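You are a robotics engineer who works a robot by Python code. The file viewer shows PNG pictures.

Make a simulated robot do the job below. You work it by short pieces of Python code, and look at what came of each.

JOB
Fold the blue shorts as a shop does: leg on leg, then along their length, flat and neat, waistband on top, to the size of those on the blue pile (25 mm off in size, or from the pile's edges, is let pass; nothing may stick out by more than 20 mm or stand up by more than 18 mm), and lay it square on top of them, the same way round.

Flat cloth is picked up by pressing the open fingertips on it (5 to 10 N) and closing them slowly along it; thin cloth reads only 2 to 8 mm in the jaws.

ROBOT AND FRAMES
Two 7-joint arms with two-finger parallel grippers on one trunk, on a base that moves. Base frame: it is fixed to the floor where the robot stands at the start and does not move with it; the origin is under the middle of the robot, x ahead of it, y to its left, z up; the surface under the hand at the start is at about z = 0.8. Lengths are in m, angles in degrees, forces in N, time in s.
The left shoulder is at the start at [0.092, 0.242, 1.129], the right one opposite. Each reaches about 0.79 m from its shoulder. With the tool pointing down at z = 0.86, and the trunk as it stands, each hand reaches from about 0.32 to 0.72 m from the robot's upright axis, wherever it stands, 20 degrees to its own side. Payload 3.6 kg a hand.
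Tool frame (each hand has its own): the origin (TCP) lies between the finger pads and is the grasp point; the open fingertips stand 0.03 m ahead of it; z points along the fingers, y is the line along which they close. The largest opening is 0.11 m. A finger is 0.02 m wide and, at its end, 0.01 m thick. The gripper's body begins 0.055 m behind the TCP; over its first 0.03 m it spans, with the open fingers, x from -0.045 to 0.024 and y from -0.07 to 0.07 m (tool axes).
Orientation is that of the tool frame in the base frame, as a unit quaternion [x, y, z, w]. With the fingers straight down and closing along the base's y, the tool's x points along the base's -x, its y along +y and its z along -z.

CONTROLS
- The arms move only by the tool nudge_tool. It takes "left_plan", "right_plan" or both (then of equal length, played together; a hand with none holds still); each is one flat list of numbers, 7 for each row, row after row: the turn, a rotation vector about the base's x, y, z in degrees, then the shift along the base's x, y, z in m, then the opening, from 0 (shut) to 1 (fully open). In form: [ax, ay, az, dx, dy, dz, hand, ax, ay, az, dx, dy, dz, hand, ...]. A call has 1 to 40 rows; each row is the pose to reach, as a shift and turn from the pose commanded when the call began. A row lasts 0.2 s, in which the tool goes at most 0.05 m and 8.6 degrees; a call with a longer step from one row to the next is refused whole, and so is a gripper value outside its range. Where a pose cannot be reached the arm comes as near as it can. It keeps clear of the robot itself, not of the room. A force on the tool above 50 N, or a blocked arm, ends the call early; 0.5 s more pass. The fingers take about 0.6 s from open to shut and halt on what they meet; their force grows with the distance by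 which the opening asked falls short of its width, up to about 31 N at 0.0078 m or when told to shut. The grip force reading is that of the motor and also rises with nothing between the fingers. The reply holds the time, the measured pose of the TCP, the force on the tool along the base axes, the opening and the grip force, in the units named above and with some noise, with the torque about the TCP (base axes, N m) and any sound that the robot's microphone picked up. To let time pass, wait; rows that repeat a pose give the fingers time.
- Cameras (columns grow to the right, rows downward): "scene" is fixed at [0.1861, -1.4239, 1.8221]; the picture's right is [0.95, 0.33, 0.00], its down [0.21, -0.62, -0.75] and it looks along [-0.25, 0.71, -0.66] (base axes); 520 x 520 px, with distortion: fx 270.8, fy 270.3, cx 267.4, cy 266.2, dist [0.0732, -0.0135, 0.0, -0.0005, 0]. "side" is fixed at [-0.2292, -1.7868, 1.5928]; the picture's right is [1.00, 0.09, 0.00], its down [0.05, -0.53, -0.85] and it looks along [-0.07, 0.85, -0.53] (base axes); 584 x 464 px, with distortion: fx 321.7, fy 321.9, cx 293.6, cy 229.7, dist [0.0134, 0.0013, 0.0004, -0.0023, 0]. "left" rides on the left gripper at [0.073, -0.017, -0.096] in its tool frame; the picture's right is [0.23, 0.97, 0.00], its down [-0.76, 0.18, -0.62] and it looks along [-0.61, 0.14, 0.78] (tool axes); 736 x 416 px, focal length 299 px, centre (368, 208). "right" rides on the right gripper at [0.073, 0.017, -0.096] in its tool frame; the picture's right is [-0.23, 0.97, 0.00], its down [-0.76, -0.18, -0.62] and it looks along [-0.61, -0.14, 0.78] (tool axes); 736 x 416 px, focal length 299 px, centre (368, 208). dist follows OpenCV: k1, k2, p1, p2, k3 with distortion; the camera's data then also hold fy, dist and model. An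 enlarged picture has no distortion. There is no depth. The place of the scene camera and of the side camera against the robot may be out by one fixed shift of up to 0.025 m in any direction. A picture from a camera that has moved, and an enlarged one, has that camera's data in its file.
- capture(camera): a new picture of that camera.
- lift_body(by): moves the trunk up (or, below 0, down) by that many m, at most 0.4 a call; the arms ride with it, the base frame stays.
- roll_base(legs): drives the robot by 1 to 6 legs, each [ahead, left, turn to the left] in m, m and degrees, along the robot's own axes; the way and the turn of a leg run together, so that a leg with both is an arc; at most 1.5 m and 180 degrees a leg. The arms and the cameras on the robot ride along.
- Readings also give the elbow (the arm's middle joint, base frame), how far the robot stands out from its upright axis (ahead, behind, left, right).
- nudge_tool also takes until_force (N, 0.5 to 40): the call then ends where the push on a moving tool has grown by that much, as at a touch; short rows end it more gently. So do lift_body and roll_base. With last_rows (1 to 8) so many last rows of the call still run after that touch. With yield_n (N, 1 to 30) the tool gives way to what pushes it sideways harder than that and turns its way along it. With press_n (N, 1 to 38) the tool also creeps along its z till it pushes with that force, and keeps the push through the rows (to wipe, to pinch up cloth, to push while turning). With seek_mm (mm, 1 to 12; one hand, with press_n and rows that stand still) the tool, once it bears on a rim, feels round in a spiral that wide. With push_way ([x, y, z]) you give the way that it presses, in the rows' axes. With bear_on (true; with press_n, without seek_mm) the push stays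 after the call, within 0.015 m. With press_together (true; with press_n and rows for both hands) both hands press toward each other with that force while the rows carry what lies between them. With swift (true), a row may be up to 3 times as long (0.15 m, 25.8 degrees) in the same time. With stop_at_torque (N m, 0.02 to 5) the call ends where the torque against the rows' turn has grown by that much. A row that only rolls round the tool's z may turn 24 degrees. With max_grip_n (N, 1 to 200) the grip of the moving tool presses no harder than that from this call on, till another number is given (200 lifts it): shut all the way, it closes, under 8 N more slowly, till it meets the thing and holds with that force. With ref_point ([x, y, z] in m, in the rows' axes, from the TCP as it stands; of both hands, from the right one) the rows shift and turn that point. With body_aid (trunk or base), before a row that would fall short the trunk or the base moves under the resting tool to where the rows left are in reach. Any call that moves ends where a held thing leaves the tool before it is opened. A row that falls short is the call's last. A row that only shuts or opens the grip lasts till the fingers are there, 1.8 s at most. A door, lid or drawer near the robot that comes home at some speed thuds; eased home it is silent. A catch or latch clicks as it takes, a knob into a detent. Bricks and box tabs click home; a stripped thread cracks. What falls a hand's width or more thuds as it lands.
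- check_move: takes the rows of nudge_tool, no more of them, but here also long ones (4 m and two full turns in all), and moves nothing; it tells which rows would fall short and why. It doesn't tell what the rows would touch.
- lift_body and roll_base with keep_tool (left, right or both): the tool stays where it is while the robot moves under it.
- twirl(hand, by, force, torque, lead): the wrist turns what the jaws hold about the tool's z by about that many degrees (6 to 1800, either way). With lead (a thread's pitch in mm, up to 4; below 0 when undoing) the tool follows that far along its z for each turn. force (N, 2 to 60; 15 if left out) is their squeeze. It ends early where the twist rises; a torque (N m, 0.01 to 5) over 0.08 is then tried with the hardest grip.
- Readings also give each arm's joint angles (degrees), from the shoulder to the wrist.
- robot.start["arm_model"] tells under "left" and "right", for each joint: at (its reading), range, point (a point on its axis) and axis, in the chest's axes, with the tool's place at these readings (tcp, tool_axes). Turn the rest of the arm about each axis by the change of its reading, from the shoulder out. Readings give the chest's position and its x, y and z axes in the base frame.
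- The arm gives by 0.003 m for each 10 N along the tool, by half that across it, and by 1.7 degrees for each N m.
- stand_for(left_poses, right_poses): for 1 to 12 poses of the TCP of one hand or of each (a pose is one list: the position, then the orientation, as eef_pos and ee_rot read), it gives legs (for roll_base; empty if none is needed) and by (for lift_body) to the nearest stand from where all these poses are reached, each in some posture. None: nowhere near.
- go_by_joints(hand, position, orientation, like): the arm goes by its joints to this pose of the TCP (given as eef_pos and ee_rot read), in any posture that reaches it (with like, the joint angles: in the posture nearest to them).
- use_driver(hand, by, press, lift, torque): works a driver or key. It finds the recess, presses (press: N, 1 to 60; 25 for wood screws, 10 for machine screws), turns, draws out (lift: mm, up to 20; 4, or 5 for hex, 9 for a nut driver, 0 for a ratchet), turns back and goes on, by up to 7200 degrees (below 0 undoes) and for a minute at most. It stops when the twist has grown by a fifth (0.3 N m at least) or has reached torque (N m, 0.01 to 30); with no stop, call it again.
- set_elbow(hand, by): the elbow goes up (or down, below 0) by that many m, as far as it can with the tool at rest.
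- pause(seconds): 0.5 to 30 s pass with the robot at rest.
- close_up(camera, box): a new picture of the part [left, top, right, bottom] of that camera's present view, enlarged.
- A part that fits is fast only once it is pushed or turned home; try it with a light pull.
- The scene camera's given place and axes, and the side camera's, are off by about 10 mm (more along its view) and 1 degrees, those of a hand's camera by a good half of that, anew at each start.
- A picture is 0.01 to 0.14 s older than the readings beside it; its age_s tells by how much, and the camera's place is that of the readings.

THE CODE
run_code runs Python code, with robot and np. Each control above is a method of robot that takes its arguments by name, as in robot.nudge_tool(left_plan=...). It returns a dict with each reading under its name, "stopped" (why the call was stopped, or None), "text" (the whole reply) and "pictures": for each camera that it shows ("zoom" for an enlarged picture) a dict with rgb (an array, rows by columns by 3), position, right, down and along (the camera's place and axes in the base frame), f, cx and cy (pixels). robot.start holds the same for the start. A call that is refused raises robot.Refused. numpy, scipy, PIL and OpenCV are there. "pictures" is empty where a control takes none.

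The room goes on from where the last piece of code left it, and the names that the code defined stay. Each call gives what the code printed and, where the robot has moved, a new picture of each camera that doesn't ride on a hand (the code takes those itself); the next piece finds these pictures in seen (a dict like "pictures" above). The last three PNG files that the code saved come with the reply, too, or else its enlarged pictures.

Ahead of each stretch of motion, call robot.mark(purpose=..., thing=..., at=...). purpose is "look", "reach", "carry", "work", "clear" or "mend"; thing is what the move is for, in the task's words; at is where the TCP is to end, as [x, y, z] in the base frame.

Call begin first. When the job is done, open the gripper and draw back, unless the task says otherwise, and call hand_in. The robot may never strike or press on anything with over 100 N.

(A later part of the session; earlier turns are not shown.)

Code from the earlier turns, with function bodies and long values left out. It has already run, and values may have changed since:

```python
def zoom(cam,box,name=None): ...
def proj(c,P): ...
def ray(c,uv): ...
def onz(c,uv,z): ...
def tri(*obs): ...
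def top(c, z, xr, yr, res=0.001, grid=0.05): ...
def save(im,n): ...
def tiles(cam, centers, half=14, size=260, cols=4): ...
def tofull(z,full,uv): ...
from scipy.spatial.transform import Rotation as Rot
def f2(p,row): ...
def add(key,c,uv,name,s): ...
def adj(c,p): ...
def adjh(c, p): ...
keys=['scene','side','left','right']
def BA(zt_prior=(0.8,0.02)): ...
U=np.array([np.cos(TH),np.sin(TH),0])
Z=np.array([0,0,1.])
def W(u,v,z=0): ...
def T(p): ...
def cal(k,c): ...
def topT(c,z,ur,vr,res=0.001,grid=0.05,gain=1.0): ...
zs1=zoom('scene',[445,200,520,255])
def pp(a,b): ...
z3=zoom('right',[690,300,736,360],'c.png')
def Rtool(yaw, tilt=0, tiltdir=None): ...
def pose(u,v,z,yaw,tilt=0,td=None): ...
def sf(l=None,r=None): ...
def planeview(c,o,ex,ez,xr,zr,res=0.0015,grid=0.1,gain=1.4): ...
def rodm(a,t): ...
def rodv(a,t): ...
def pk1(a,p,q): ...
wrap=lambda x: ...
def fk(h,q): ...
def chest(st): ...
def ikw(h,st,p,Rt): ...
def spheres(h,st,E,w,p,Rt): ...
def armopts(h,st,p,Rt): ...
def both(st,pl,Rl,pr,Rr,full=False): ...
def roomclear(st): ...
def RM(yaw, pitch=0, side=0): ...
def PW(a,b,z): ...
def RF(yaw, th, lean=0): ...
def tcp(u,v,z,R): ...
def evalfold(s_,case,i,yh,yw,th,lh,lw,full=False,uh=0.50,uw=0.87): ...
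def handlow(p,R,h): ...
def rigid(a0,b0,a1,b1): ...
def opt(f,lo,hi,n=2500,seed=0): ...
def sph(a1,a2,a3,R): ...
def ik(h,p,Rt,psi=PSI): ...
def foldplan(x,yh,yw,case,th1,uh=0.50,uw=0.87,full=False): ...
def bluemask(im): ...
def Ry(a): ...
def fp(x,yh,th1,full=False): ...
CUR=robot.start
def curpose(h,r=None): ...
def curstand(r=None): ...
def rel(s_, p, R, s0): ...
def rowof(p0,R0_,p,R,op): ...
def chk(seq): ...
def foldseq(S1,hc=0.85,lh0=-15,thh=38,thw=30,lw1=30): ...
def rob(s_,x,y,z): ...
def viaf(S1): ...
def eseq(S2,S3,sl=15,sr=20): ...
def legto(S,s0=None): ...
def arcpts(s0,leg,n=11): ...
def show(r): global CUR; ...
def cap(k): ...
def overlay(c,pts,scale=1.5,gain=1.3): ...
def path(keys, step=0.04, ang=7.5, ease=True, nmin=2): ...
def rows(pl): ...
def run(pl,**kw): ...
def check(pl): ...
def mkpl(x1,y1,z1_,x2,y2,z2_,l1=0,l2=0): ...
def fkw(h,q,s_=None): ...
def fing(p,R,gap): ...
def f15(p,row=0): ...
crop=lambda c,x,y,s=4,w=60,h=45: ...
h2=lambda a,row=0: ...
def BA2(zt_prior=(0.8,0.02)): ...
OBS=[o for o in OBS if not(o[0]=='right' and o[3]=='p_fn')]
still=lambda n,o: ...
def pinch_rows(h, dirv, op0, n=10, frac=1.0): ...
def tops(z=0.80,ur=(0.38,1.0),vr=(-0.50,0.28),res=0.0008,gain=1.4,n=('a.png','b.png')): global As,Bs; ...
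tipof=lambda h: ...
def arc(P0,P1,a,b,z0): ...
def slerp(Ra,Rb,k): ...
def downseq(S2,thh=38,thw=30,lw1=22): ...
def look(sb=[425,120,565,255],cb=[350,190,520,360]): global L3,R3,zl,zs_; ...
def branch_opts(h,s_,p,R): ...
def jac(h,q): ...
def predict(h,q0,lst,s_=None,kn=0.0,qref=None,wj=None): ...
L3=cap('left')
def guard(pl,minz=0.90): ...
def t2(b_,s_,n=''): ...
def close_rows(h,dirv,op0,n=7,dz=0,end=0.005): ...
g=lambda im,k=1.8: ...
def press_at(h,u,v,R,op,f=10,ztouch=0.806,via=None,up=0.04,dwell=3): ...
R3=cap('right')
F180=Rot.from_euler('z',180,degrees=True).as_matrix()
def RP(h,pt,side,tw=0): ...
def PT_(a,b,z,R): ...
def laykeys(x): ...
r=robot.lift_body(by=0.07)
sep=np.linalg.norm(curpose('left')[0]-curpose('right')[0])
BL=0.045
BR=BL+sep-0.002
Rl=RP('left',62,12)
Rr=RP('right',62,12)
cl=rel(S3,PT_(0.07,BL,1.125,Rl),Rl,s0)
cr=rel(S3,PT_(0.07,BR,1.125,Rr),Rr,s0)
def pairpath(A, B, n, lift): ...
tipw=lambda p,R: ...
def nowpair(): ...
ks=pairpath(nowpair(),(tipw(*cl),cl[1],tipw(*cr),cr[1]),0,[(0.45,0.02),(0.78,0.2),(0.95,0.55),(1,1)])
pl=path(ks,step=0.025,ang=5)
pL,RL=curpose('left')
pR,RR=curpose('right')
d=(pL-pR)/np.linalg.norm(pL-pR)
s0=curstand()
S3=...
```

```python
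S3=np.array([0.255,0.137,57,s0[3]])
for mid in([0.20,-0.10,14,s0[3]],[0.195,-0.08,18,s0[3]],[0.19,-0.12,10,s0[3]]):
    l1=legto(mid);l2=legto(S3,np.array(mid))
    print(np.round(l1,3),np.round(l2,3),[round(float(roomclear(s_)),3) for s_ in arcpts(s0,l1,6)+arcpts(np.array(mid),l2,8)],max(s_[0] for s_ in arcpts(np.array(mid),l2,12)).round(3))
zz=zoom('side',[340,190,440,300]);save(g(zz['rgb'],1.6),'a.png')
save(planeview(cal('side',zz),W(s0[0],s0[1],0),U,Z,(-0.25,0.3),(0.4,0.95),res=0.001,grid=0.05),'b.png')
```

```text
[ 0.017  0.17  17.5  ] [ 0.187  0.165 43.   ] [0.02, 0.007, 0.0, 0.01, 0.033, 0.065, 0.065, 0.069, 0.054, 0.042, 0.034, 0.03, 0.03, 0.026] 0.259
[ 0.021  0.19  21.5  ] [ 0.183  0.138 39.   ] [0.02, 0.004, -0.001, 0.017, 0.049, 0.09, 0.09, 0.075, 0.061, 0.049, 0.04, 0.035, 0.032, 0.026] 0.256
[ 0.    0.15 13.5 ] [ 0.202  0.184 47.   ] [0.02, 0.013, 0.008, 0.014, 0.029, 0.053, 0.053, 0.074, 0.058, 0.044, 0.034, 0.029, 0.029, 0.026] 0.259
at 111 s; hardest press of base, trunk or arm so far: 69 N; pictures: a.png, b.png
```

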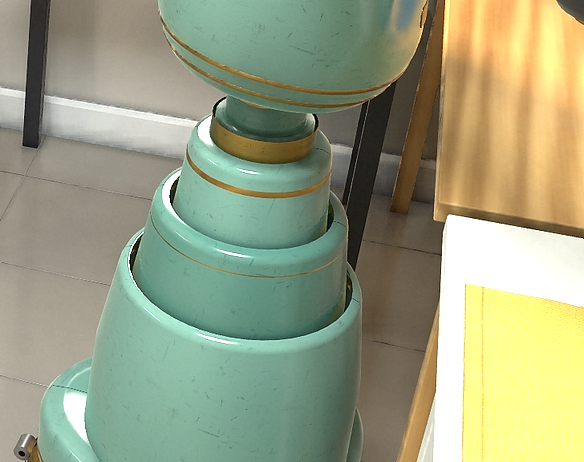

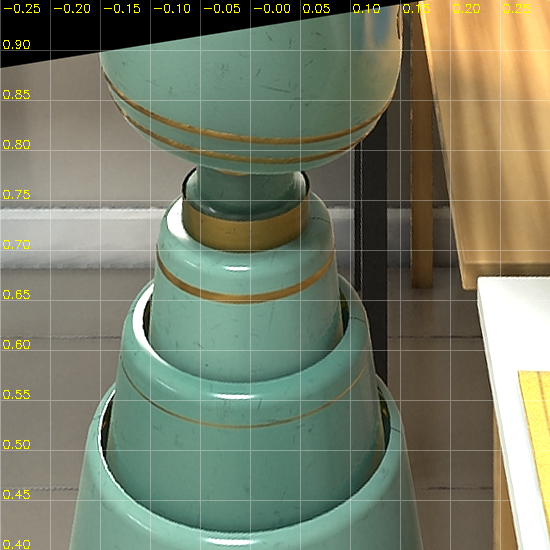

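```python
S3=np.array([0.258,0.135,57,s0[3]]);mid=np.array([0.185,-0.125,8,s0[3]])
l1=legto(mid);l2=legto(S3,mid)
print([round(float(roomclear(s_)),3) for s_ in arcpts(s0,l1,6)+arcpts(mid,l2,8)])
robot.mark(purpose='carry',thing='the folded blue shorts to the blue pile',at=list(map(float,PT_(0.07,BL,1.125,RP('left',62,12)))))
r=robot.roll_base(legs=[l1,l2]);show(r)
look([440,90,560,200],[420,140,520,260])
```

```text
[0.02, 0.016, 0.012, 0.018, 0.032, 0.053, 0.053, 0.068, 0.059, 0.044, 0.033, 0.027, 0.026, 0.026]
t 119.5 stopped stopped in leg 2: the robot was blocked (the scanner: something stands in the base's way); the commanded pose is now the measured one stand [ 0.256  0.114 54.     0.091]
  left tcp [0.7149 0.5288 1.1398] tip [0.7246 0.5537 1.126 ] z [ 0.32  0.83 -0.46] y [0.07 0.47 0.88] F [0.8, -0.4, -2.5] gap 0.0066 grip 25.1 q [ 107  -22 -104   55   77 -103   46]
  right tcp [0.8994 0.5041 1.1396] tip [0.9093 0.5289 1.1258] z [ 0.33  0.83 -0.46] y [-0.07 -0.46 -0.88] F [0.4, -0.3, -2.4] gap 0.007 grip 25.2 q [ 90  52 -80  87  67 -44 -51]
at 120 s; hardest press of base, trunk or arm so far: 69 N; pictures: scene, side, a.png, b.png, c.png
```

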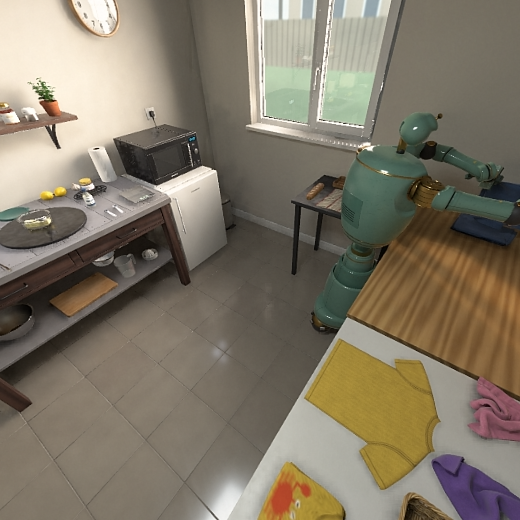

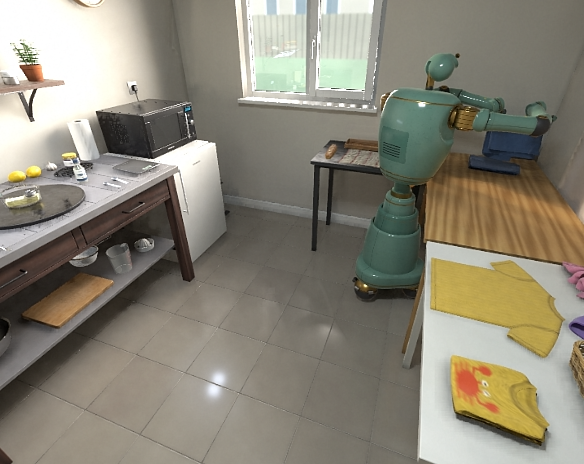

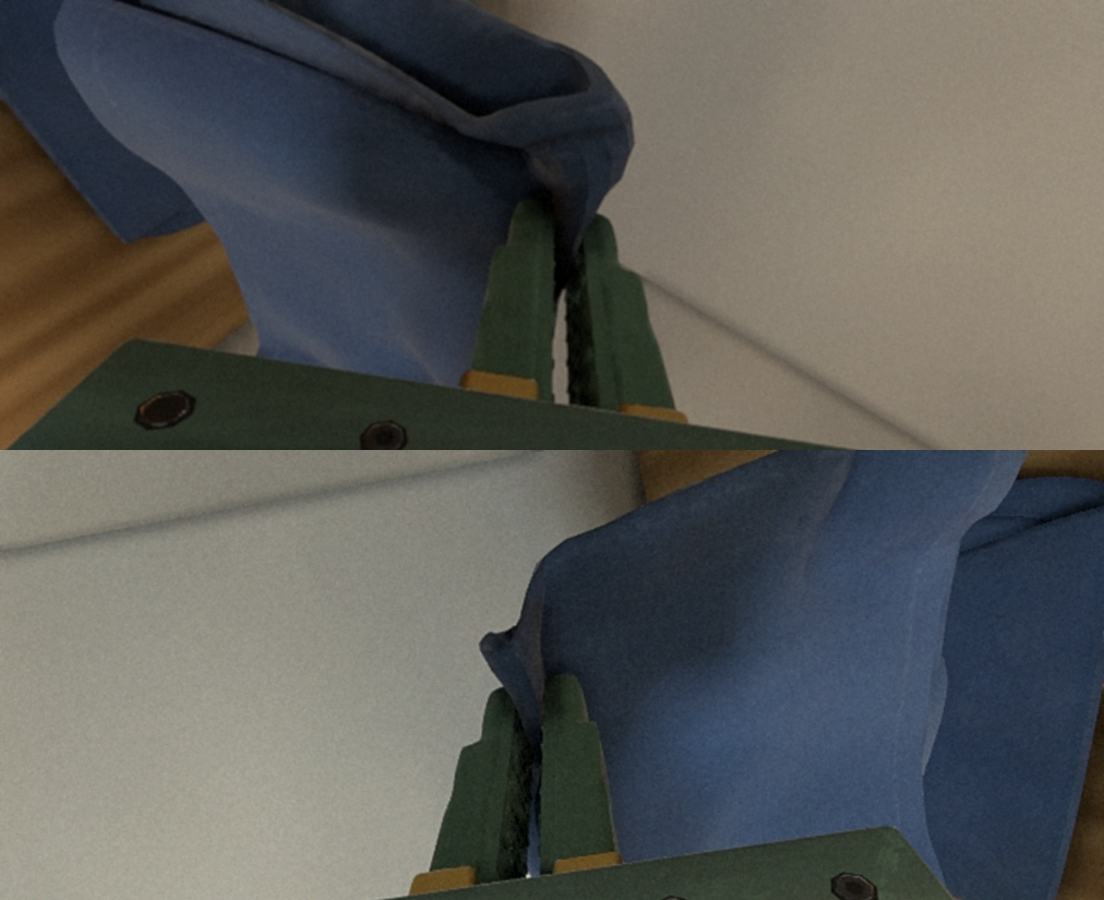

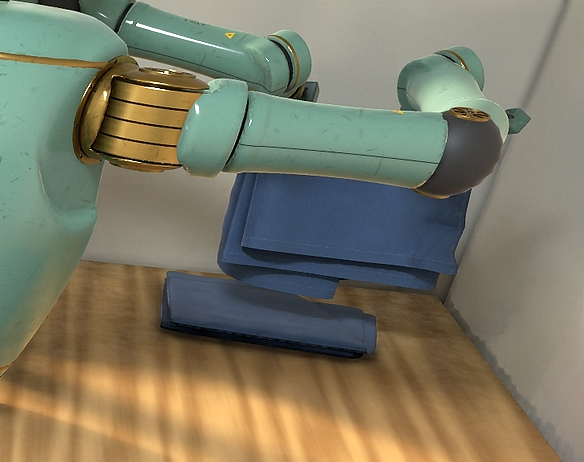

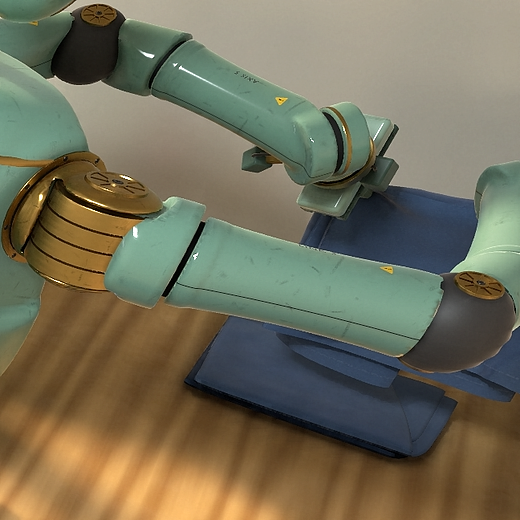

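```python
L5,R5=cap('left'),cap('right')
pur=(0.58,1.02);pvr=(0.44,0.88)
save(np.hstack([topT(cal('left',L5),0.82,pur,pvr,0.0008,gain=2.2),topT(cal('right',R5),0.82,pur,pvr,0.0008,gain=2.0)]),'a.png')
zl5=zoom('left',[0,0,200,200]);zr5=zoom('right',[600,0,736,320])
zl5b=zoom('left',[40,100,160,180]);zr5b=zoom('right',[620,0,736,90])
save(np.vstack([g(zl5b['rgb'],2.4),g(zr5b['rgb'],2.2)]),'b.png')
zl=zoom('side',[462,120,545,185]);zs_=zoom('scene',[445,195,520,255])
save(np.hstack([g(zl['rgb'],1.8),g(zs_['rgb'],2.2)[:462]]),'c.png')
```

```text
at 120 s; hardest press of base, trunk or arm so far: 69 N; pictures: a.png, b.png, c.png
```

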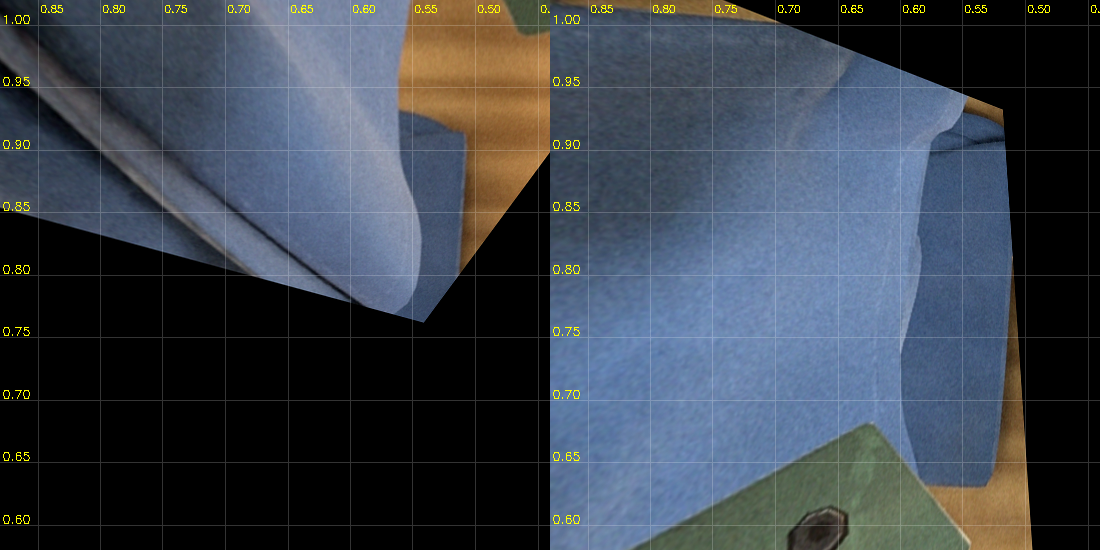

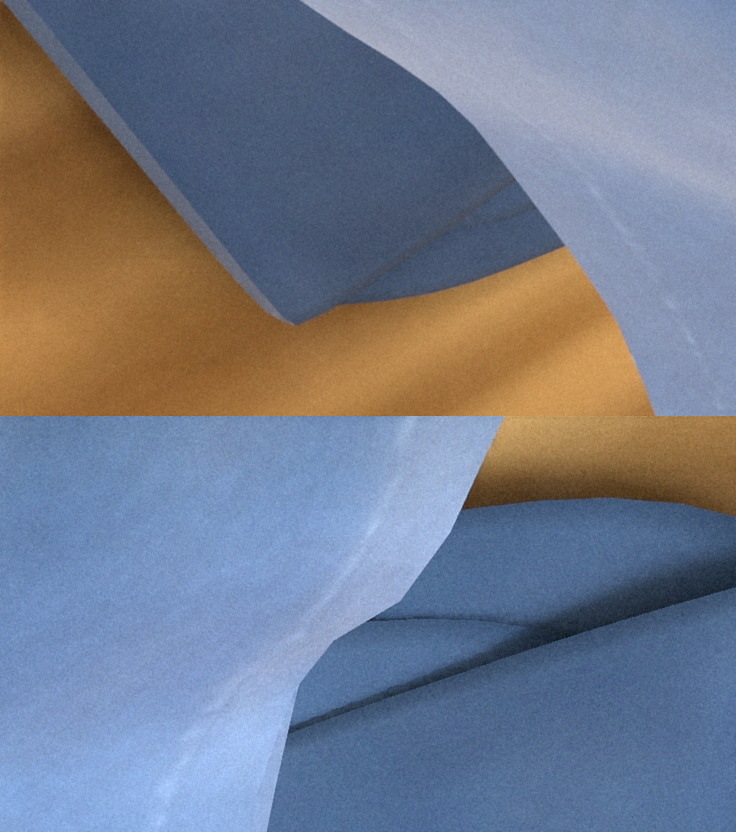

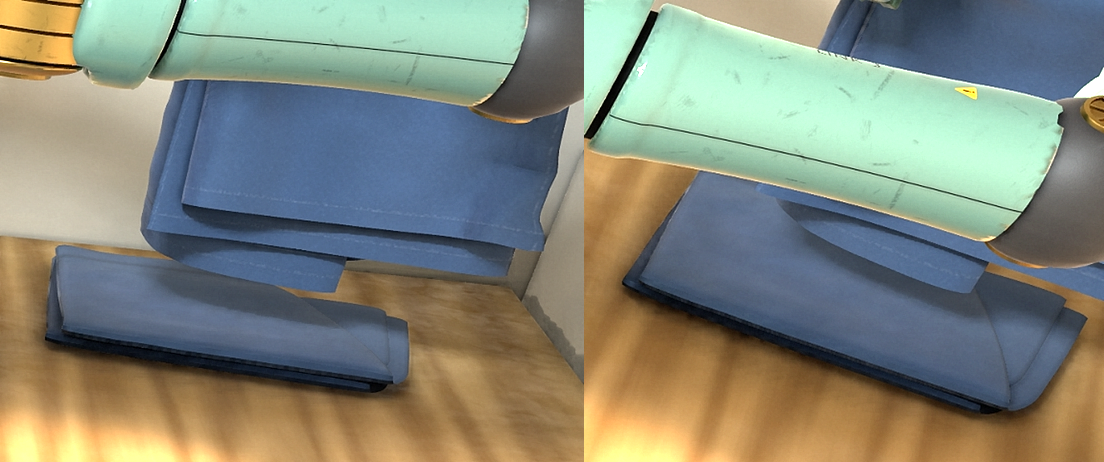

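```python
OBS=[o for o in OBS if not(o[3]=='p_ff' and o[0]=='left')]
add('left',zl5b,(295,324),'p_ff',3);add('right',z3,(521,295),'p_ff',6)
add('right',R5,f15((1052,897),1),'p_fn',6) if 0 else None
CAL3,PT3,ZT,s,shots=BA2(zt_prior=(0.797,0.002))
print(ZT,s.cost)
for k in keys: print(k,CAL3[k][:3],np.degrees(CAL3[k][3:]))
for j,k in enumerate(shots): print(k[0],T(s.x[25+6*j:28+6*j]),np.degrees(s.x[28+6*j:31+6*j]))
for n in PT3:
    if n[0] in 'pt': print(n,T(PT3[n]))
print([(o[0],o[3],np.round(e,1)) for o,e in zip(OBS,s.fun[:2*len(OBS)].reshape(-1,2)) if np.abs(e).max()>1.5])
CAL,PT=CAL3,PT3
zt_=T(PT['p_sf'])[2]
save(np.hstack([topT(cal('scene',zs1),zt_,pur,pvr,0.0008,gain=2.0),topT(cal('right',R5),zt_,pur,pvr,0.0008,gain=2.0)]),'a.png')
def t3(b_,s_,n=''):
    p,e=tri((cal('side',zl),b_),(cal('scene',zs_),(s_[0]-584,s_[1])));print(n,T(p).round(3),round(e[0],4));return T(p)
t3((336,292),(972,293),'waist outer corner');t3((183,206),(756,196),'hem inner (top leg)');t3((143,232),(778,212),'waist centre')
```

```text
0.7960481416236186 20.601962845192087
scene [ 0.0041  0.0015 -0.003 ] [-0.6487 -1.0703  0.2502]
side [-0.0061  0.0128 -0.0052] [0.3248 0.2702 0.2463]
left [-0.0009  0.0043  0.0023] [ 0.2441  0.6311 -0.109 ]
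right [ 0.0015 -0.0013  0.0004] [-0.1506  0.0616  0.139 ]
left [-0.      0.0001  0.0005] [-0.015  -0.0188 -0.0149]
right [0.0008 0.0009 0.0023] [-0.0423 -0.0479 -0.0087]
left [-0.0016  0.0004 -0.0002] [0.0811 0.0918 0.0365]
right [-0.0002  0.0002 -0.    ] [ 0.0264 -0.0375  0.0148]
left [-0.0029 -0.0017  0.0001] [-0.0267  0.0578 -0.0255]
right [ 0.0005 -0.0004 -0.0037] [-0.0364  0.0267 -0.0118]
left [0.0005 0.0005 0.0005] [ 0.0161 -0.0642  0.0205]
p_ff [0.9208 0.5113 0.8164]
p_fn [0.6527 0.5342 0.8208]
p_h1 [0.947  0.7018 0.8201]
p_h2 [0.9629 0.6856 0.8182]
p_sf [0.8549 0.744  0.8226]
p_sn [0.6642 0.7551 0.824 ]
p_wf [0.8545 0.7768 0.8259]
p_wn [0.6673 0.7937 0.8225]
tc [ 0.3957 -0.4472  0.794 ]
tc2 [0.392  0.8972 0.7957]
[('scene', 'hLo', array([-0.1,  1.6])), ('side', 'tc', array([ 1.8, -0.4])), ('right', 'hRo', array([-0.3,  2. ]))]
waist outer corner [0.865 0.558 0.877] 0.0
hem inner (top leg) [0.692 0.401 0.984] 0.0014
waist centre [0.709 0.559 0.906] 0.0124
at 120 s; hardest press of base, trunk or arm so far: 69 N; pictures: a.png
```

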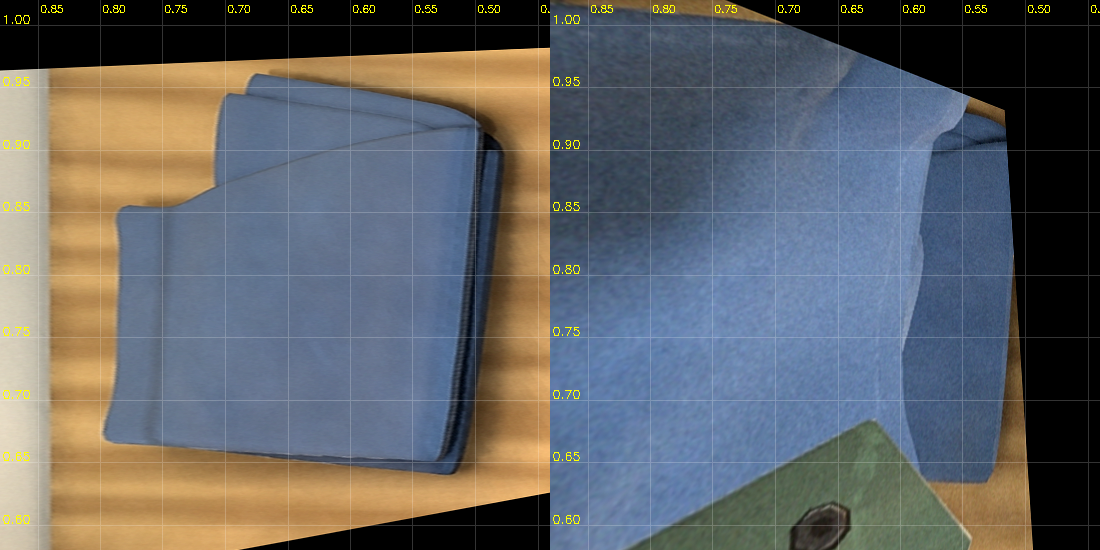

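```python
PA=4.5;pa=np.array([np.sin(np.radians(PA)),np.cos(np.radians(PA))]);pb=np.array([pa[1],-pa[0]]);PO=np.array([0.648,0.527]);ZP=0.823
def PP(p): t=T(p);d=t[:2]-PO;return np.array([d@pa,d@pb,t[2]-ZP])
for h in('left','right'): print(h,PP(tipw(*curpose(h))))
BL=0.041;SEP=0.186
def key(aL,aR,h,pt,sl,sr,bl=None,sep=None,hr=None,pr=None):
    bl=BL if bl is None else bl;sep=SEP if sep is None else sep
    Rl=RP('left',pt,sl);Rr=RP('right',pt if pr is None else pr,sr);br=bl+np.sqrt(sep**2-(aL-aR)**2)
    return PT_(aL,bl,ZP+h,Rl),Rl,PT_(aR,br,ZP+(h if hr is None else hr),Rr),Rr
s0=curstand()
for S in(s0,s0+[0,0,3,0],s0+[0,0,6,0]):
    print(S)
    for k in[(0.25,0.23,0.27,72,25,28),(0.26,0.24,0.26,75,28,30),(0.26,0.25,0.26,75,28,30),(0.26,0.23,0.26,75,15,20),(0.03,0.03,0.015,55,20,10),(0.03,0.03,0.015,45,12,5),(0.03,0.03,0.015,60,25,5),(-0.02,-0.02,0.03,55,25,10)]:
        print('  ',k,np.round(both(S,*key(*k),True)[1:4],3))
```

```text
left [0.0326 0.0743 0.303 ]
right [0.0224 0.2603 0.3028]
[ 0.256   0.1144 54.      0.091 ]
   (0.25, 0.23, 0.27, 72, 25, 28) [0.048 0.017 0.055]
   (0.26, 0.24, 0.26, 75, 28, 30) [0.047 0.007 0.059]
   (0.26, 0.25, 0.26, 75, 28, 30) [ 0.047 -0.002  0.055]
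   (0.26, 0.23, 0.26, 75, 15, 20) [0.019 0.018 0.047]
   (0.03, 0.03, 0.015, 55, 20, 10) [0.025 0.084 0.103]
   (0.03, 0.03, 0.015, 45, 12, 5) [0.013 0.072 0.093]
   (0.03, 0.03, 0.015, 60, 25, 5) [0.031 0.074 0.128]
   (-0.02, -0.02, 0.03, 55, 25, 10) [0.03  0.107 0.119]
[ 0.256   0.1144 57.      0.091 ]
   (0.25, 0.23, 0.27, 72, 25, 28) [0.035 0.03  0.055]
   (0.26, 0.24, 0.26, 75, 28, 30) [0.034 0.02  0.059]
   (0.26, 0.25, 0.26, 75, 28, 30) [0.034 0.011 0.056]
   (0.26, 0.23, 0.26, 75, 15, 20) [0.005 0.031 0.047]
   (0.03, 0.03, 0.015, 55, 20, 10) [0.013 0.092 0.103]
   (0.03, 0.03, 0.015, 45, 12, 5) [-0.001  0.082  0.093]
   (0.03, 0.03, 0.015, 60, 25, 5) [0.02  0.078 0.128]
   (-0.02, -0.02, 0.03, 55, 25, 10) [0.02  0.107 0.119]
[ 0.256   0.1144 60.      0.091 ]
   (0.25, 0.23, 0.27, 72, 25, 28) [0.021 0.043 0.055]
   (0.26, 0.24, 0.26, 75, 28, 30) [0.02  0.033 0.059]
   (0.26, 0.25, 0.26, 75, 28, 30) [0.02  0.024 0.056]
   (0.26, 0.23, 0.26, 75, 15, 20) [-0.012  0.043  0.047]
   (0.03, 0.03, 0.015, 55, 20, 10) [0.    0.092 0.103]
   (0.03, 0.03, 0.015, 45, 12, 5) [-0.018  0.092  0.093]
   (0.03, 0.03, 0.015, 60, 25, 5) [0.009 0.078 0.128]
   (-0.02, -0.02, 0.03, 55, 25, 10) [0.01  0.107 0.119]
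at 120 s; hardest press of base, trunk or arm so far: 69 N; pictures: none, as the robot has not moved
```

```python
SEP=0.183
def mk(keys_,step=0.02,ang=5):
    ks=[key(*k) if not isinstance(k[-1],dict) else key(*k[:-1],**k[-1]) for k in keys_]
    return path({'left':[(k[0],k[1],0) for k in ks],'right':[(k[2],k[3],0) for k in ks]},step=step,ang=ang)
pl=mk([(0.15,0.135,0.298,68,18,18,dict(bl=0.052)),(0.255,0.235,0.282,73,23,23)],step=0.022);guard(pl)
ext=[key(*k) for k in[(0.225,0.215,0.24,73,23,22),(0.15,0.15,0.18,68,22,17),(0.09,0.09,0.12,62,21,13),(0.03,0.03,0.015,55,20,10)]]
pl2={'left':pl['left']+[(k[0],k[1],0) for k in ext],'right':pl['right']+[(k[2],k[3],0) for k in ext]};guard(pl2);check(pl2)
if 'every' in check(pl):
    robot.mark(purpose='carry',thing='the folded blue shorts onto the blue pile',at=list(map(float,ext[-1][0])))
    run(pl)
    def look2(sb=[462,120,545,185],cb=[445,190,520,255]):
        global L3,R3,zl,zs_
        L3,R3=cap('left'),cap('right');save(np.vstack([overlay(L3,{},gain=1.9)[:450],overlay(R3,{},gain=1.9)[:450]]),'a.png')
        zl=zoom('side',sb);zs_=zoom('scene',cb);save(np.hstack([g(zl['rgb'],1.8),g(zs_['rgb'],2.2)[:462]]),'b.png')
        for h in('left','right'): print(h,'tip a,b,h',PP(tipw(*curpose(h))).round(4))
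    look2()
```

```text
left elbow lowest [0.329 0.558 1.239] end [0.329 0.558 1.239] q [ 107.   -2. -115.   54.   46.  -67.   35.] margin 4.0 j 2 hand low 1.058 err 0.0
   right elbow lowest [0.743 0.244 1.168] end [0.71  0.279 1.172] q [ 91.  10. -75.  38.  31. -28. -37.] margin 33.0 j 2 hand low 1.056 err 0.0
   left elbow lowest [0.365 0.476 1.1  ] end [0.365 0.476 1.1  ] q [  80.  -17. -119.   56.   47.  -86.   63.] margin 4.0 j 2 hand low 0.822 err 0.0
   right elbow lowest [0.782 0.107 1.085] end [0.782 0.107 1.085] q [ 68.  42. -85.  73.  30. -20. -39.] margin 33.0 j 2 hand low 0.824 err 0.0
16 rows: right hand would fall short: row 11, 12, 13 (row 11: the arm is stretched; short by 0.007 m and 0.0 degrees; another posture of the arm reaches the last pose; with body_aid the robot looks for a place from which the rows are in reach)
12 rows: right hand would fall short: row 11, 12 (row 11: the arm is stretched; short by 0.007 m and 0.0 degrees; the last pose is in reach with the trunk moved by -0.2 m; with body_aid the robot looks for a place from which the rows are in reach)
at 120 s; hardest press of base, trunk or arm so far: 69 N; pictures: scene, side
```

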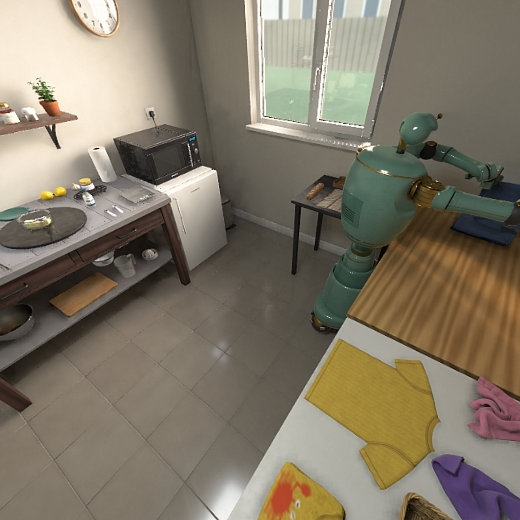

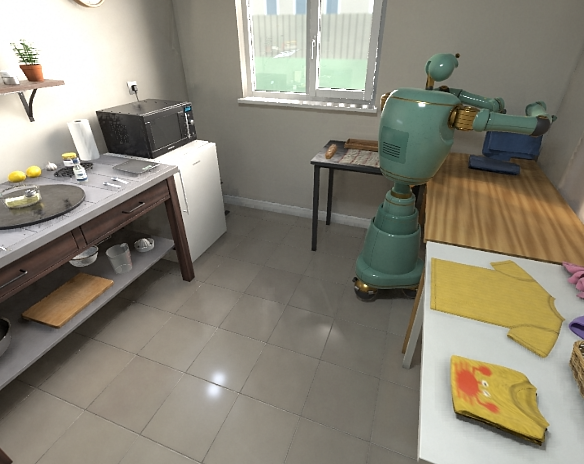

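```python
cp,cR=chest(curstand());print(cp,CUR['chest position']);print(cR.T.round(3),CUR['chest axes'])
for h in('left','right'):
    p,R,P=fkw(h,CUR[h+'_joint angles']);print(h,T(p),T(curpose(h)[0]),T(P[3]),T(np.array(CUR[h+'_elbow'])))
for aR,sr,pt in[(0.21,23,73),(0.22,28,76),(0.225,30,78),(0.23,32,78),(0.235,32,78)]:
    k=key(aR+0.02,aR,0.28,pt,23,sr);print(aR,sr,pt,round(ikw('right',curstand(),k[2],k[3])[4],3),end=' ');check({'right':[(k[2],k[3],0)],'left':[(k[0],k[1],0)]})
```

```text
[0.3349 0.0839 1.2237] [0.3114, 0.0655, 1.2237]
[[ 0.772  0.603 -0.201]
 [-0.616  0.788  0.   ]
 [ 0.158  0.123  0.98 ]] [[0.7832, 0.6106, -0.1171], [-0.6148, 0.7887, 0.0003], [0.0926, 0.0717, 0.9931]]
left [0.7265 0.5457 1.0934] [0.7149 0.5288 1.1398] [0.3941 0.4705 1.238 ] [0.3749 0.4448 1.2629]
right [0.9101 0.5215 1.0853] [0.8994 0.5041 1.1396] [0.8144 0.0841 1.1835] [0.7982 0.0615 1.2028]
0.21 23 73 0.039 1 rows: every row is in reach
0.22 28 76 0.03 1 rows: every row is in reach
0.225 30 78 0.026 1 rows: right hand would fall short: row 1 (row 1: the arm is stretched; short by 0.004 m and 0.0 degrees; the last pose is in reach with the trunk moved by -0.15 m; with body_aid the robot looks for a place from which the rows are in reach)
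0.23 32 78 0.02 1 rows: right hand would fall short: row 1 (row 1: the arm is stretched; short by 0.011 m and 1.0 degrees; the last pose is in reach with the trunk moved by -0.2 m; with body_aid the robot looks for a place from which the rows are in reach)
0.235 32 78 0.015 1 rows: right hand would fall short: row 1 (row 1: the arm is stretched; short by 0.017 m and 2.0 degrees; the last pose is in reach with the trunk moved by -0.2 m; with body_aid the robot looks for a place from which the rows are in reach)
at 120 s; hardest press of base, trunk or arm so far: 69 N; pictures: scene, side
```

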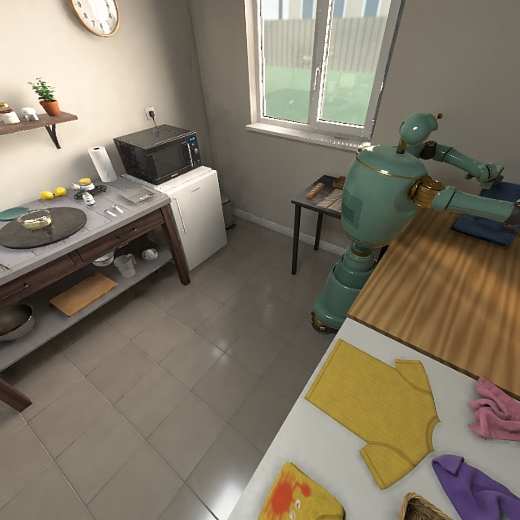

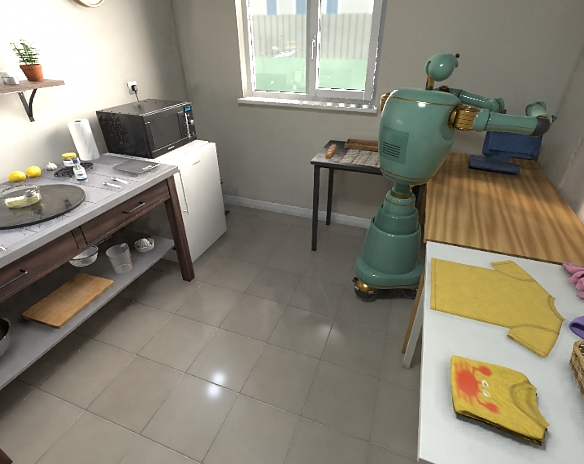

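```python
def chest(st):
    Rz=Rot.from_euler('z',st[2]-16,degrees=True).as_matrix();pit=11.57-53.2*st[3]
    return W(st[0],st[1],0)+Rz@np.array([0.0725-0.33*st[3],0,1.1327+st[3]]),Rz@Rot.from_euler('y',pit,degrees=True).as_matrix()
for h in('left','right'):
    p,R,P=fkw(h,CUR[h+'_joint angles']);print(h,T(p)-T(curpose(h)[0]))
s0=curstand()
KS=[(0.245,0.225,0.27,76,25,28),(0.26,0.24,0.26,76,28,30),(0.15,0.15,0.18,68,28,17),(0.03,0.03,0.015,55,20,10),(0.03,0.03,0.015,55,32,10),(0.03,0.03,0.015,62,30,10),(-0.01,-0.01,0.03,55,32,10)]
for d in([0,0,0,0],[0,0,4,0],[0,0,0,-0.025],[0,0,3,-0.025],[0.015,0,0,0],[0.015,0,4,0],[-0.03,0.025,0,0],[-0.045,0.035,0,-0.09]):
    S=s0+d;print(d,round(float(roomclear(S)),3),[np.round([ikw('left',S,k[0],k[1])[4],armopts('left',S,k[0],k[1])[1],ikw('right',S,k[2],k[3])[4]],3).tolist() for k in[key(*k) for k in KS]])
```

```text
left [-0.001   0.      0.0008]
right [-0.0016  0.0008  0.0004]
[0, 0, 0, 0] 0.032 [[0.024, 0.024, -0.005], [0.02, 0.02, -0.021], [0.059, 0.056, 0.038], [0.026, 0.016, 0.059], [0.052, 0.041, 0.059], [0.041, 0.033, 0.057], [0.068, 0.04, 0.093]]
[0, 0, 4, 0] 0.032 [[0.007, 0.007, 0.012], [0.003, 0.003, -0.004], [0.044, 0.038, 0.054], [0.013, -0.003, 0.073], [0.038, 0.026, 0.073], [0.028, 0.017, 0.07], [0.055, 0.027, 0.106]]
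[0, 0, 0, -0.025] 0.007 [[0.034, 0.034, 0.006], [0.031, 0.031, -0.009], [0.072, 0.06, 0.052], [0.043, 0.023, 0.078], [0.069, 0.047, 0.078], [0.059, 0.039, 0.077], [0.085, 0.044, 0.112]]
[0, 0, 3, -0.025] 0.007 [[0.022, 0.022, 0.019], [0.018, 0.018, 0.003], [0.06, 0.048, 0.064], [0.033, 0.012, 0.089], [0.059, 0.037, 0.089], [0.049, 0.029, 0.087], [0.075, 0.034, 0.122]]
[0.015, 0, 0, 0] 0.017 [[0.037, 0.037, 0.002], [0.032, 0.032, -0.014], [0.073, 0.064, 0.046], [0.04, 0.026, 0.068], [0.064, 0.049, 0.068], [0.054, 0.041, 0.066], [0.081, 0.047, 0.102]]
[0.015, 0, 4, 0] 0.017 [[0.02, 0.02, 0.019], [0.015, 0.015, 0.003], [0.057, 0.048, 0.063], [0.026, 0.01, 0.082], [0.051, 0.036, 0.082], [0.041, 0.027, 0.08], [0.068, 0.035, 0.116]]
[-0.03, 0.025, 0, 0] 0.038 [[0.009, 0.009, 0.002], [0.006, 0.006, -0.013], [0.041, 0.036, 0.04], [0.003, -0.019, 0.055], [0.03, 0.019, 0.055], [0.019, 0.008, 0.053], [0.044, 0.019, 0.087]]
[-0.045, 0.035, 0, -0.09] 0.016 [[0.03, 0.03, 0.037], [0.03, 0.03, 0.024], [0.069, 0.04, 0.083], [0.042, 0.003, 0.114], [0.075, 0.028, 0.114], [0.064, 0.021, 0.115], [0.085, 0.021, 0.144]]
at 120 s; hardest press of base, trunk or arm so far: 69 N; pictures: none, as the robot has not moved
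```

```python
import inspect
print(CUR.keys() if hasattr(CUR,'keys') else CUR)
print(curstand())
```

```text
dict_keys(['stopped', 'text', 'clock', 'left_eef_pos', 'left_ee_rot', 'left_contact_force', 'left_moment', 'left_finger_gap', 'left_gripper_force', 'left_joint angles', 'left_elbow', 'right_eef_pos', 'right_ee_rot', 'right_contact_force', 'right_moment', 'right_finger_gap', 'right_gripper_force', 'right_joint angles', 'right_elbow', 'trunk travel left (down, up)', 'robot x, y, heading', 'stands out', 'chest position', 'chest axes', 'hardest press of base, trunk or arm so far', 'stops so far', 'stopped in leg 2', 'pictures'])
[ 0.256   0.1144 54.      0.091 ]
at 120 s; hardest press of base, trunk or arm so far: 69 N; pictures: none, as the robot has not moved
```

```python
look([440,90,565,215],[420,160,520,290])
for h in('left','right'):
    p,R=curpose(h);print(h,PP(p+0.03*R[:,2]).round(4))
print(CUR['text'])
```

```text
left [0.0326 0.0743 0.303 ]
right [0.0224 0.2603 0.3028]
clock: 119.5
left_eef_pos: [0.833, 0.3113, 1.1398]
left_ee_rot: [0.229, 0.823, 0.482, 0.192]
left_contact_force: [0.8, -0.4, -2.5]
left_moment: [0.09, 0.04, 0.04]
left_finger_gap: 0.0066
left_gripper_force: 25.1
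left_joint angles: [106.7, -22.2, -104.0, 54.6, 77.0, -102.7, 45.6]
left_elbow: [0.483, 0.3242, 1.2629]
right_eef_pos: [1.0035, 0.2367, 1.1396]
right_ee_rot: [0.822, -0.231, 0.196, -0.482]
right_contact_force: [0.4, -0.3, -2.4]
right_moment: [0.2, -0.03, 0.07]
right_finger_gap: 0.007
right_gripper_force: 25.2
right_joint angles: [90.4, 51.9, -79.6, 86.8, 67.4, -44.0, -51.2]
right_elbow: [0.7842, -0.1609, 1.2028]
trunk travel left (down, up): [-0.337, 0.426]
robot x, y, heading: [0.2776, 0.0394, 38.0]
stands out: [0.73, 0.32, 0.31, 0.54]
chest position: [0.3114, 0.0655, 1.2237]
chest axes: [[0.7832, 0.6106, -0.1171], [-0.6148, 0.7887, 0.0003], [0.0926, 0.0717, 0.9931]]
hardest press of base, trunk or arm so far: 69 N
stops so far: 3
stopped in leg 2: the robot was blocked (the scanner: something stands in the base's way); the commanded pose is now the measured one
at 120 s; hardest press of base, trunk or arm so far: 69 N; pictures: a.png, b.png, c.png
```

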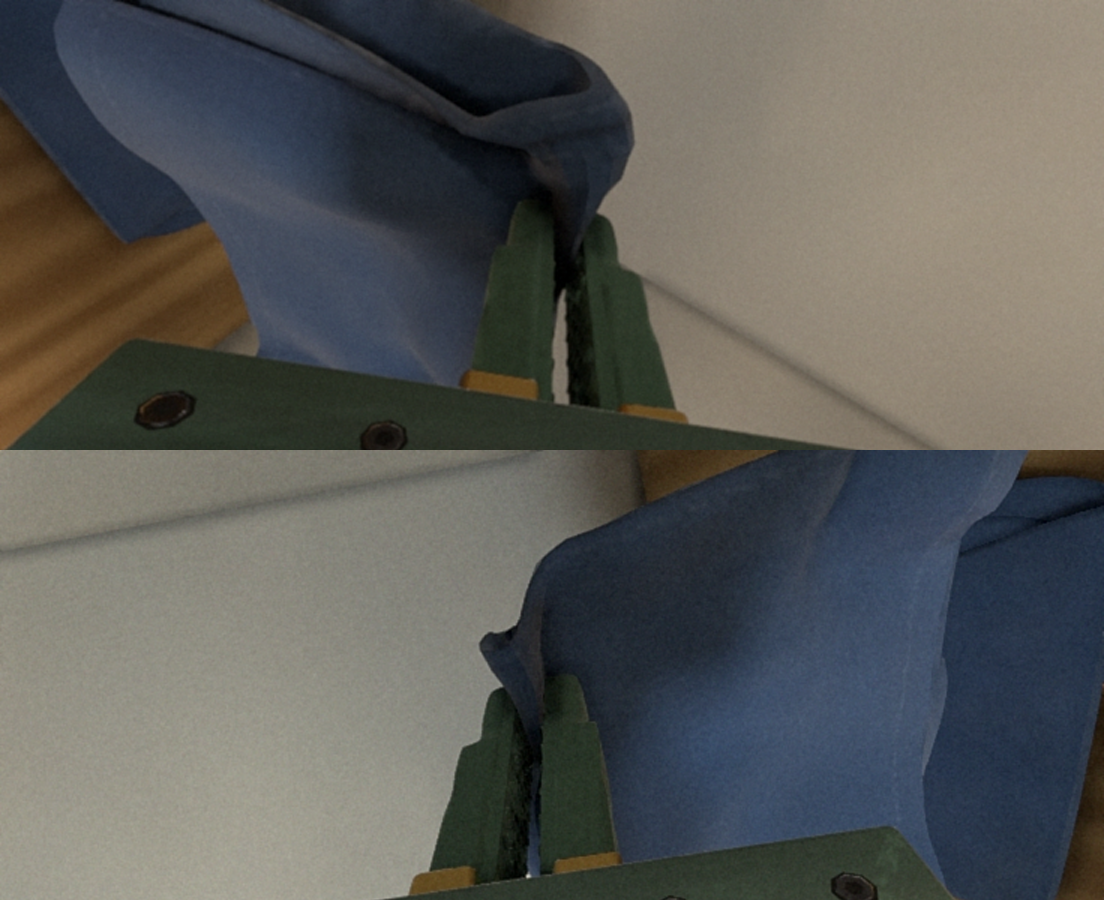

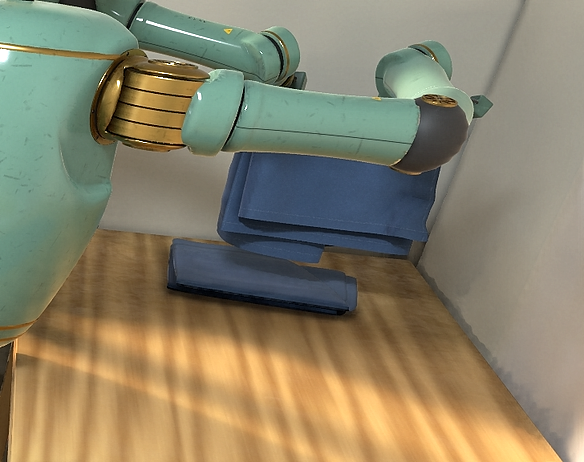

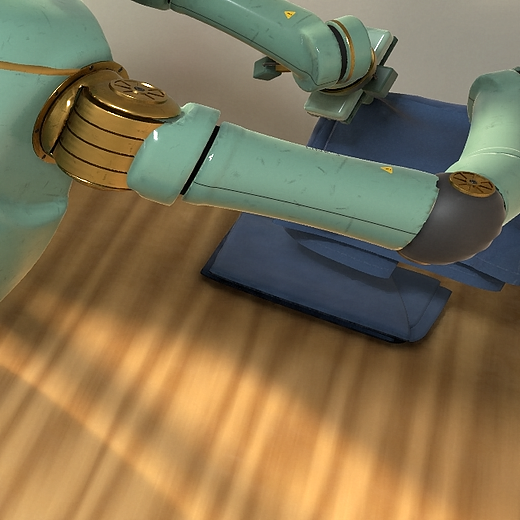

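```python
tgt=PT_(0.245,BL,ZP+0.275,RP('left',74,25))
robot.mark(purpose='carry',thing='blue shorts onto the blue pile',at=tgt.tolist())
r=robot.roll_base(legs=[[0,0,3]]);show(r)
if not r['stopped']:
    r=robot.lift_body(by=-0.025,until_force=10);show(r)
print(r['text'][-500:])
for h in('left','right'):
    p,R=curpose(h);print(h,PP(p+0.03*R[:,2]).round(4))
for aL,aR in[(0.25,0.24),(0.245,0.24),(0.245,0.235)]:
    for pt,sl,sr in[(74,25,28),(76,25,28)]:
        pl=mk([(aL,aR,0.275,pt,sl,sr)],step=0.03);print(aL,aR,pt,sl,sr);check(pl)
guard(pl)
```

```text
t 120.8 stopped None stand [ 0.254  0.109 56.8    0.091]
  left tcp [0.6922 0.5529 1.1396] tip [0.7006 0.5782 1.1258] z [ 0.28  0.84 -0.46] y [0.04 0.47 0.88] F [0.9, -0.2, -2.5] gap 0.0066 grip 25.0 q [ 107  -22 -104   55   77 -103   46]
  right tcp [0.8776 0.5377 1.1395] tip [0.8862 0.563  1.1258] z [ 0.29  0.84 -0.46] y [-0.04 -0.47 -0.88] F [0.1, -0.4, -2.4] gap 0.007 grip 25.5 q [ 90  52 -80  87  67 -44 -51]
t 123.4 stopped None stand [ 0.254  0.109 56.8    0.065]
  left tcp [0.6925 0.5525 1.1144] tip [0.7008 0.5778 1.1006] z [ 0.28  0.84 -0.46] y [0.04 0.47 0.88] F [0.9, -0.4, -2.4] gap 0.0066 grip 25.5 q [  83  -24  -67   57   39 -118   32]
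  right tcp [0.8782 0.5372 1.1138] tip [0.8868 0.5624 1.1001] z [ 0.29  0.84 -0.46] y [-0.04 -0.47 -0.88] F [0.1, -0.7, -2.1] gap 0.007 grip 25.3 q [ 79  50 -61  89  66 -53 -55]
[0.21, -0.03, 0.07]
right_finger_gap: 0.007
right_gripper_force: 25.3
right_joint angles: [79.1, 50.5, -60.9, 89.1, 66.3, -52.8, -54.8]
right_elbow: [0.7939, -0.1288, 1.1389]
trunk travel left (down, up): [-0.312, 0.451]
robot x, y, heading: [0.2745, 0.0351, 40.8]
stands out: [0.73, 0.32, 0.31, 0.54]
chest position: [0.3157, 0.0721, 1.1981]
chest axes: [[0.7481, 0.6491, -0.1382], [-0.6553, 0.7554, 0.0004], [0.1046, 0.0902, 0.9904]]
hardest press of base, trunk or arm so far: 69 N
stops so far: 3
left [0.0548 0.0487 0.2776]
right [0.0541 0.2353 0.2771]
0.25 0.24 74 25 28
8 rows: every row is in reach
0.25 0.24 76 25 28
8 rows: every row is in reach
0.245 0.24 74 25 28
8 rows: every row is in reach
0.245 0.24 76 25 28
8 rows: every row is in reach
0.245 0.235 74 25 28
8 rows: every row is in reach
0.245 0.235 76 25 28
8 rows: every row is in reach
   left elbow lowest [0.357 0.456 1.141] end [0.318 0.512 1.159] q [ 91.  -9. -85.  40.  21. -60.  14.] margin 2.0 j 2 hand low 1.046 err 0.0
   right elbow lowest [0.741 0.215 1.122] end [0.665 0.295 1.151] q [ 87.   5. -60.  25.  16. -26. -38.] margin 23.0 j 4 hand low 1.043 err 0.0
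at 125 s; hardest press of base, trunk or arm so far: 69 N; pictures: scene, side
```

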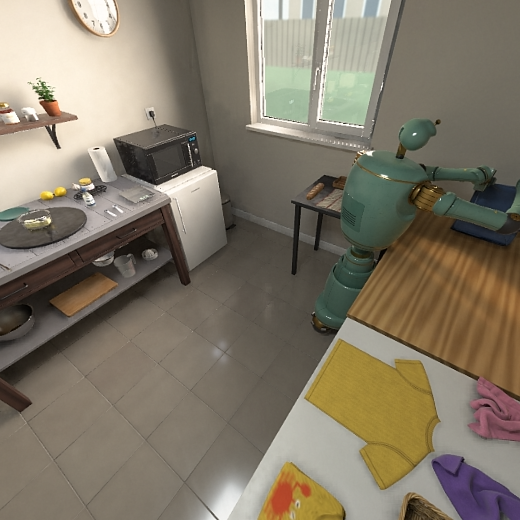

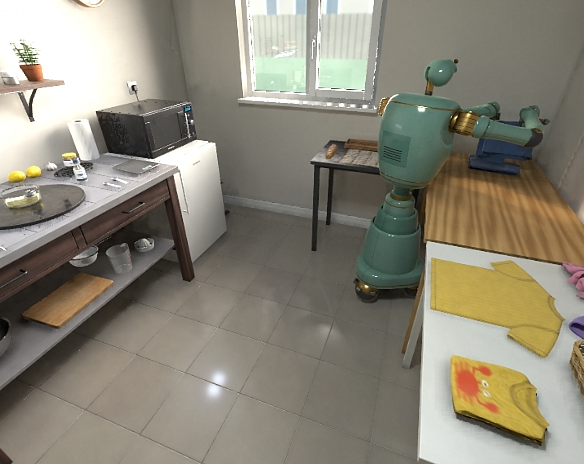

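```python
look([462,120,545,185],[445,190,520,255])
```

```text
at 125 s; hardest press of base, trunk or arm so far: 69 N; pictures: a.png, b.png, c.png
```

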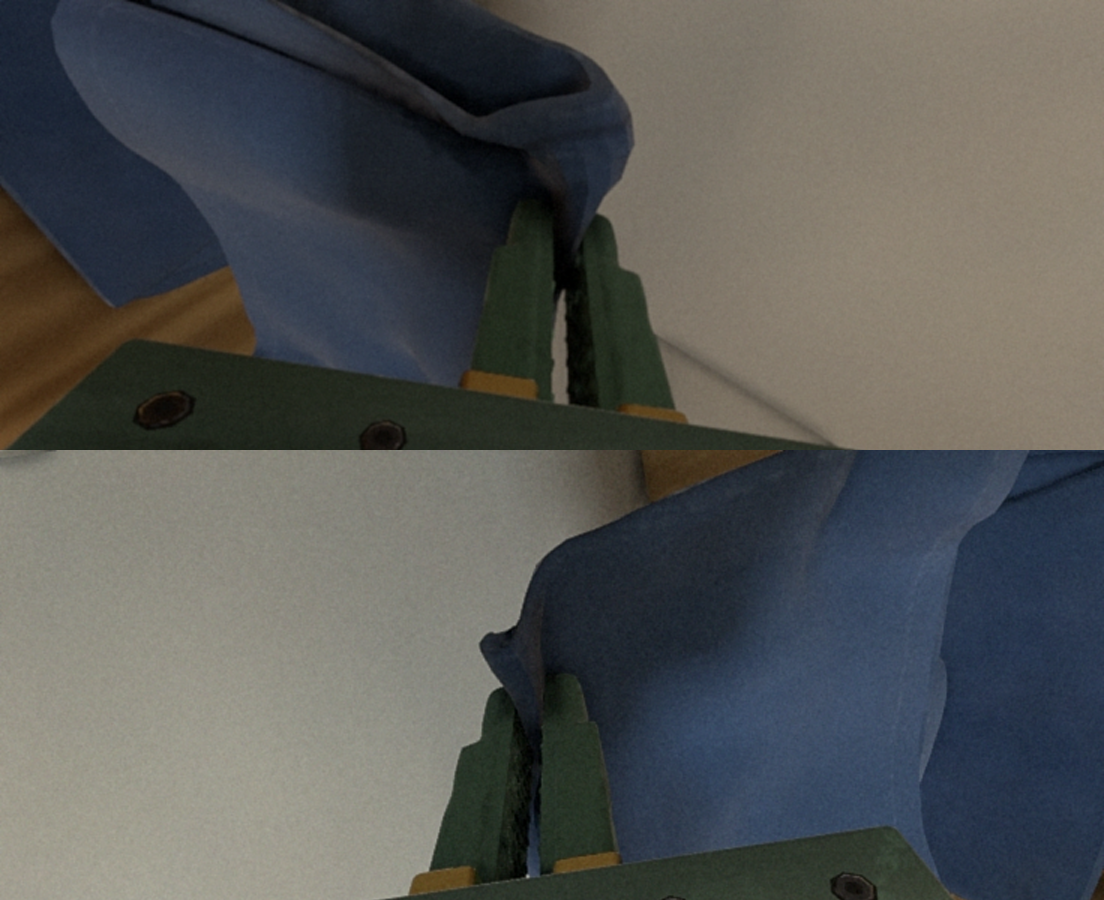

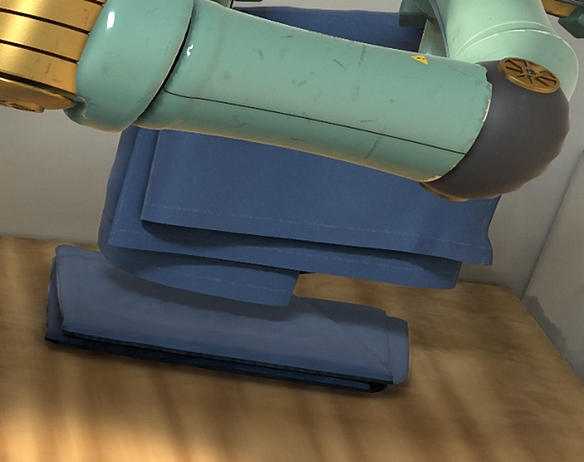

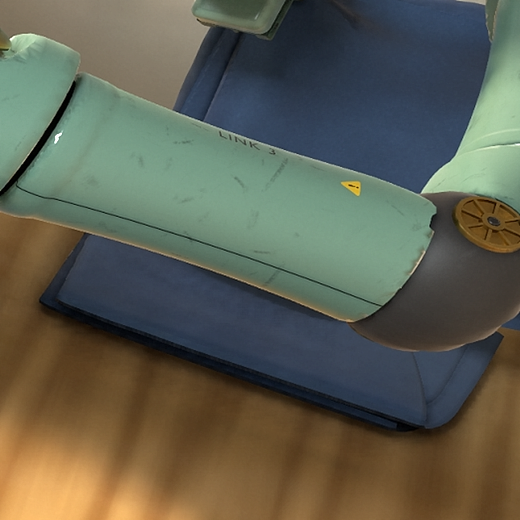

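```python
SEP=0.185
pl=mk([(0.245,0.24,0.278,74,25,28)],step=0.02)
if 'every' in check(pl):
    robot.mark(purpose='carry',thing='blue shorts onto the blue pile',at=pl['left'][-1][0].tolist())
    r=run(pl)
    for h in('left','right'):
        p,R=curpose(h);print(h,PP(p+0.03*R[:,2]).round(4),CUR[h+'_elbow'])
    look([462,110,545,185],[445,170,520,255])
```

```text
11 rows: every row is in reach
t 127.6 stopped None stand [ 0.254  0.109 56.8    0.066]
  left tcp [0.6926 0.744  1.1086] tip [0.7075 0.7689 1.1011] z [ 0.5   0.83 -0.25] y [0.03 0.27 0.96] F [1.7, -0.4, -2.9] gap 0.0066 grip 25.0 q [ 91  -8 -83  42  24 -62  12]
  right tcp [0.8749 0.7242 1.1087] tip [0.8911 0.7483 1.1013] z [ 0.54  0.8  -0.25] y [-0.02 -0.28 -0.96] F [-1.3, -1.1, -2.4] gap 0.0066 grip 25.1 q [ 89   5 -62  24  22 -28 -43]
left [0.2458 0.0403 0.2781] [0.4471, 0.4121, 1.1611]
right [0.2397 0.225  0.2783] [0.7229, 0.1058, 1.1591]
at 130 s; hardest press of base, trunk or arm so far: 69 N; pictures: scene, side, a.png, b.png, c.png
```

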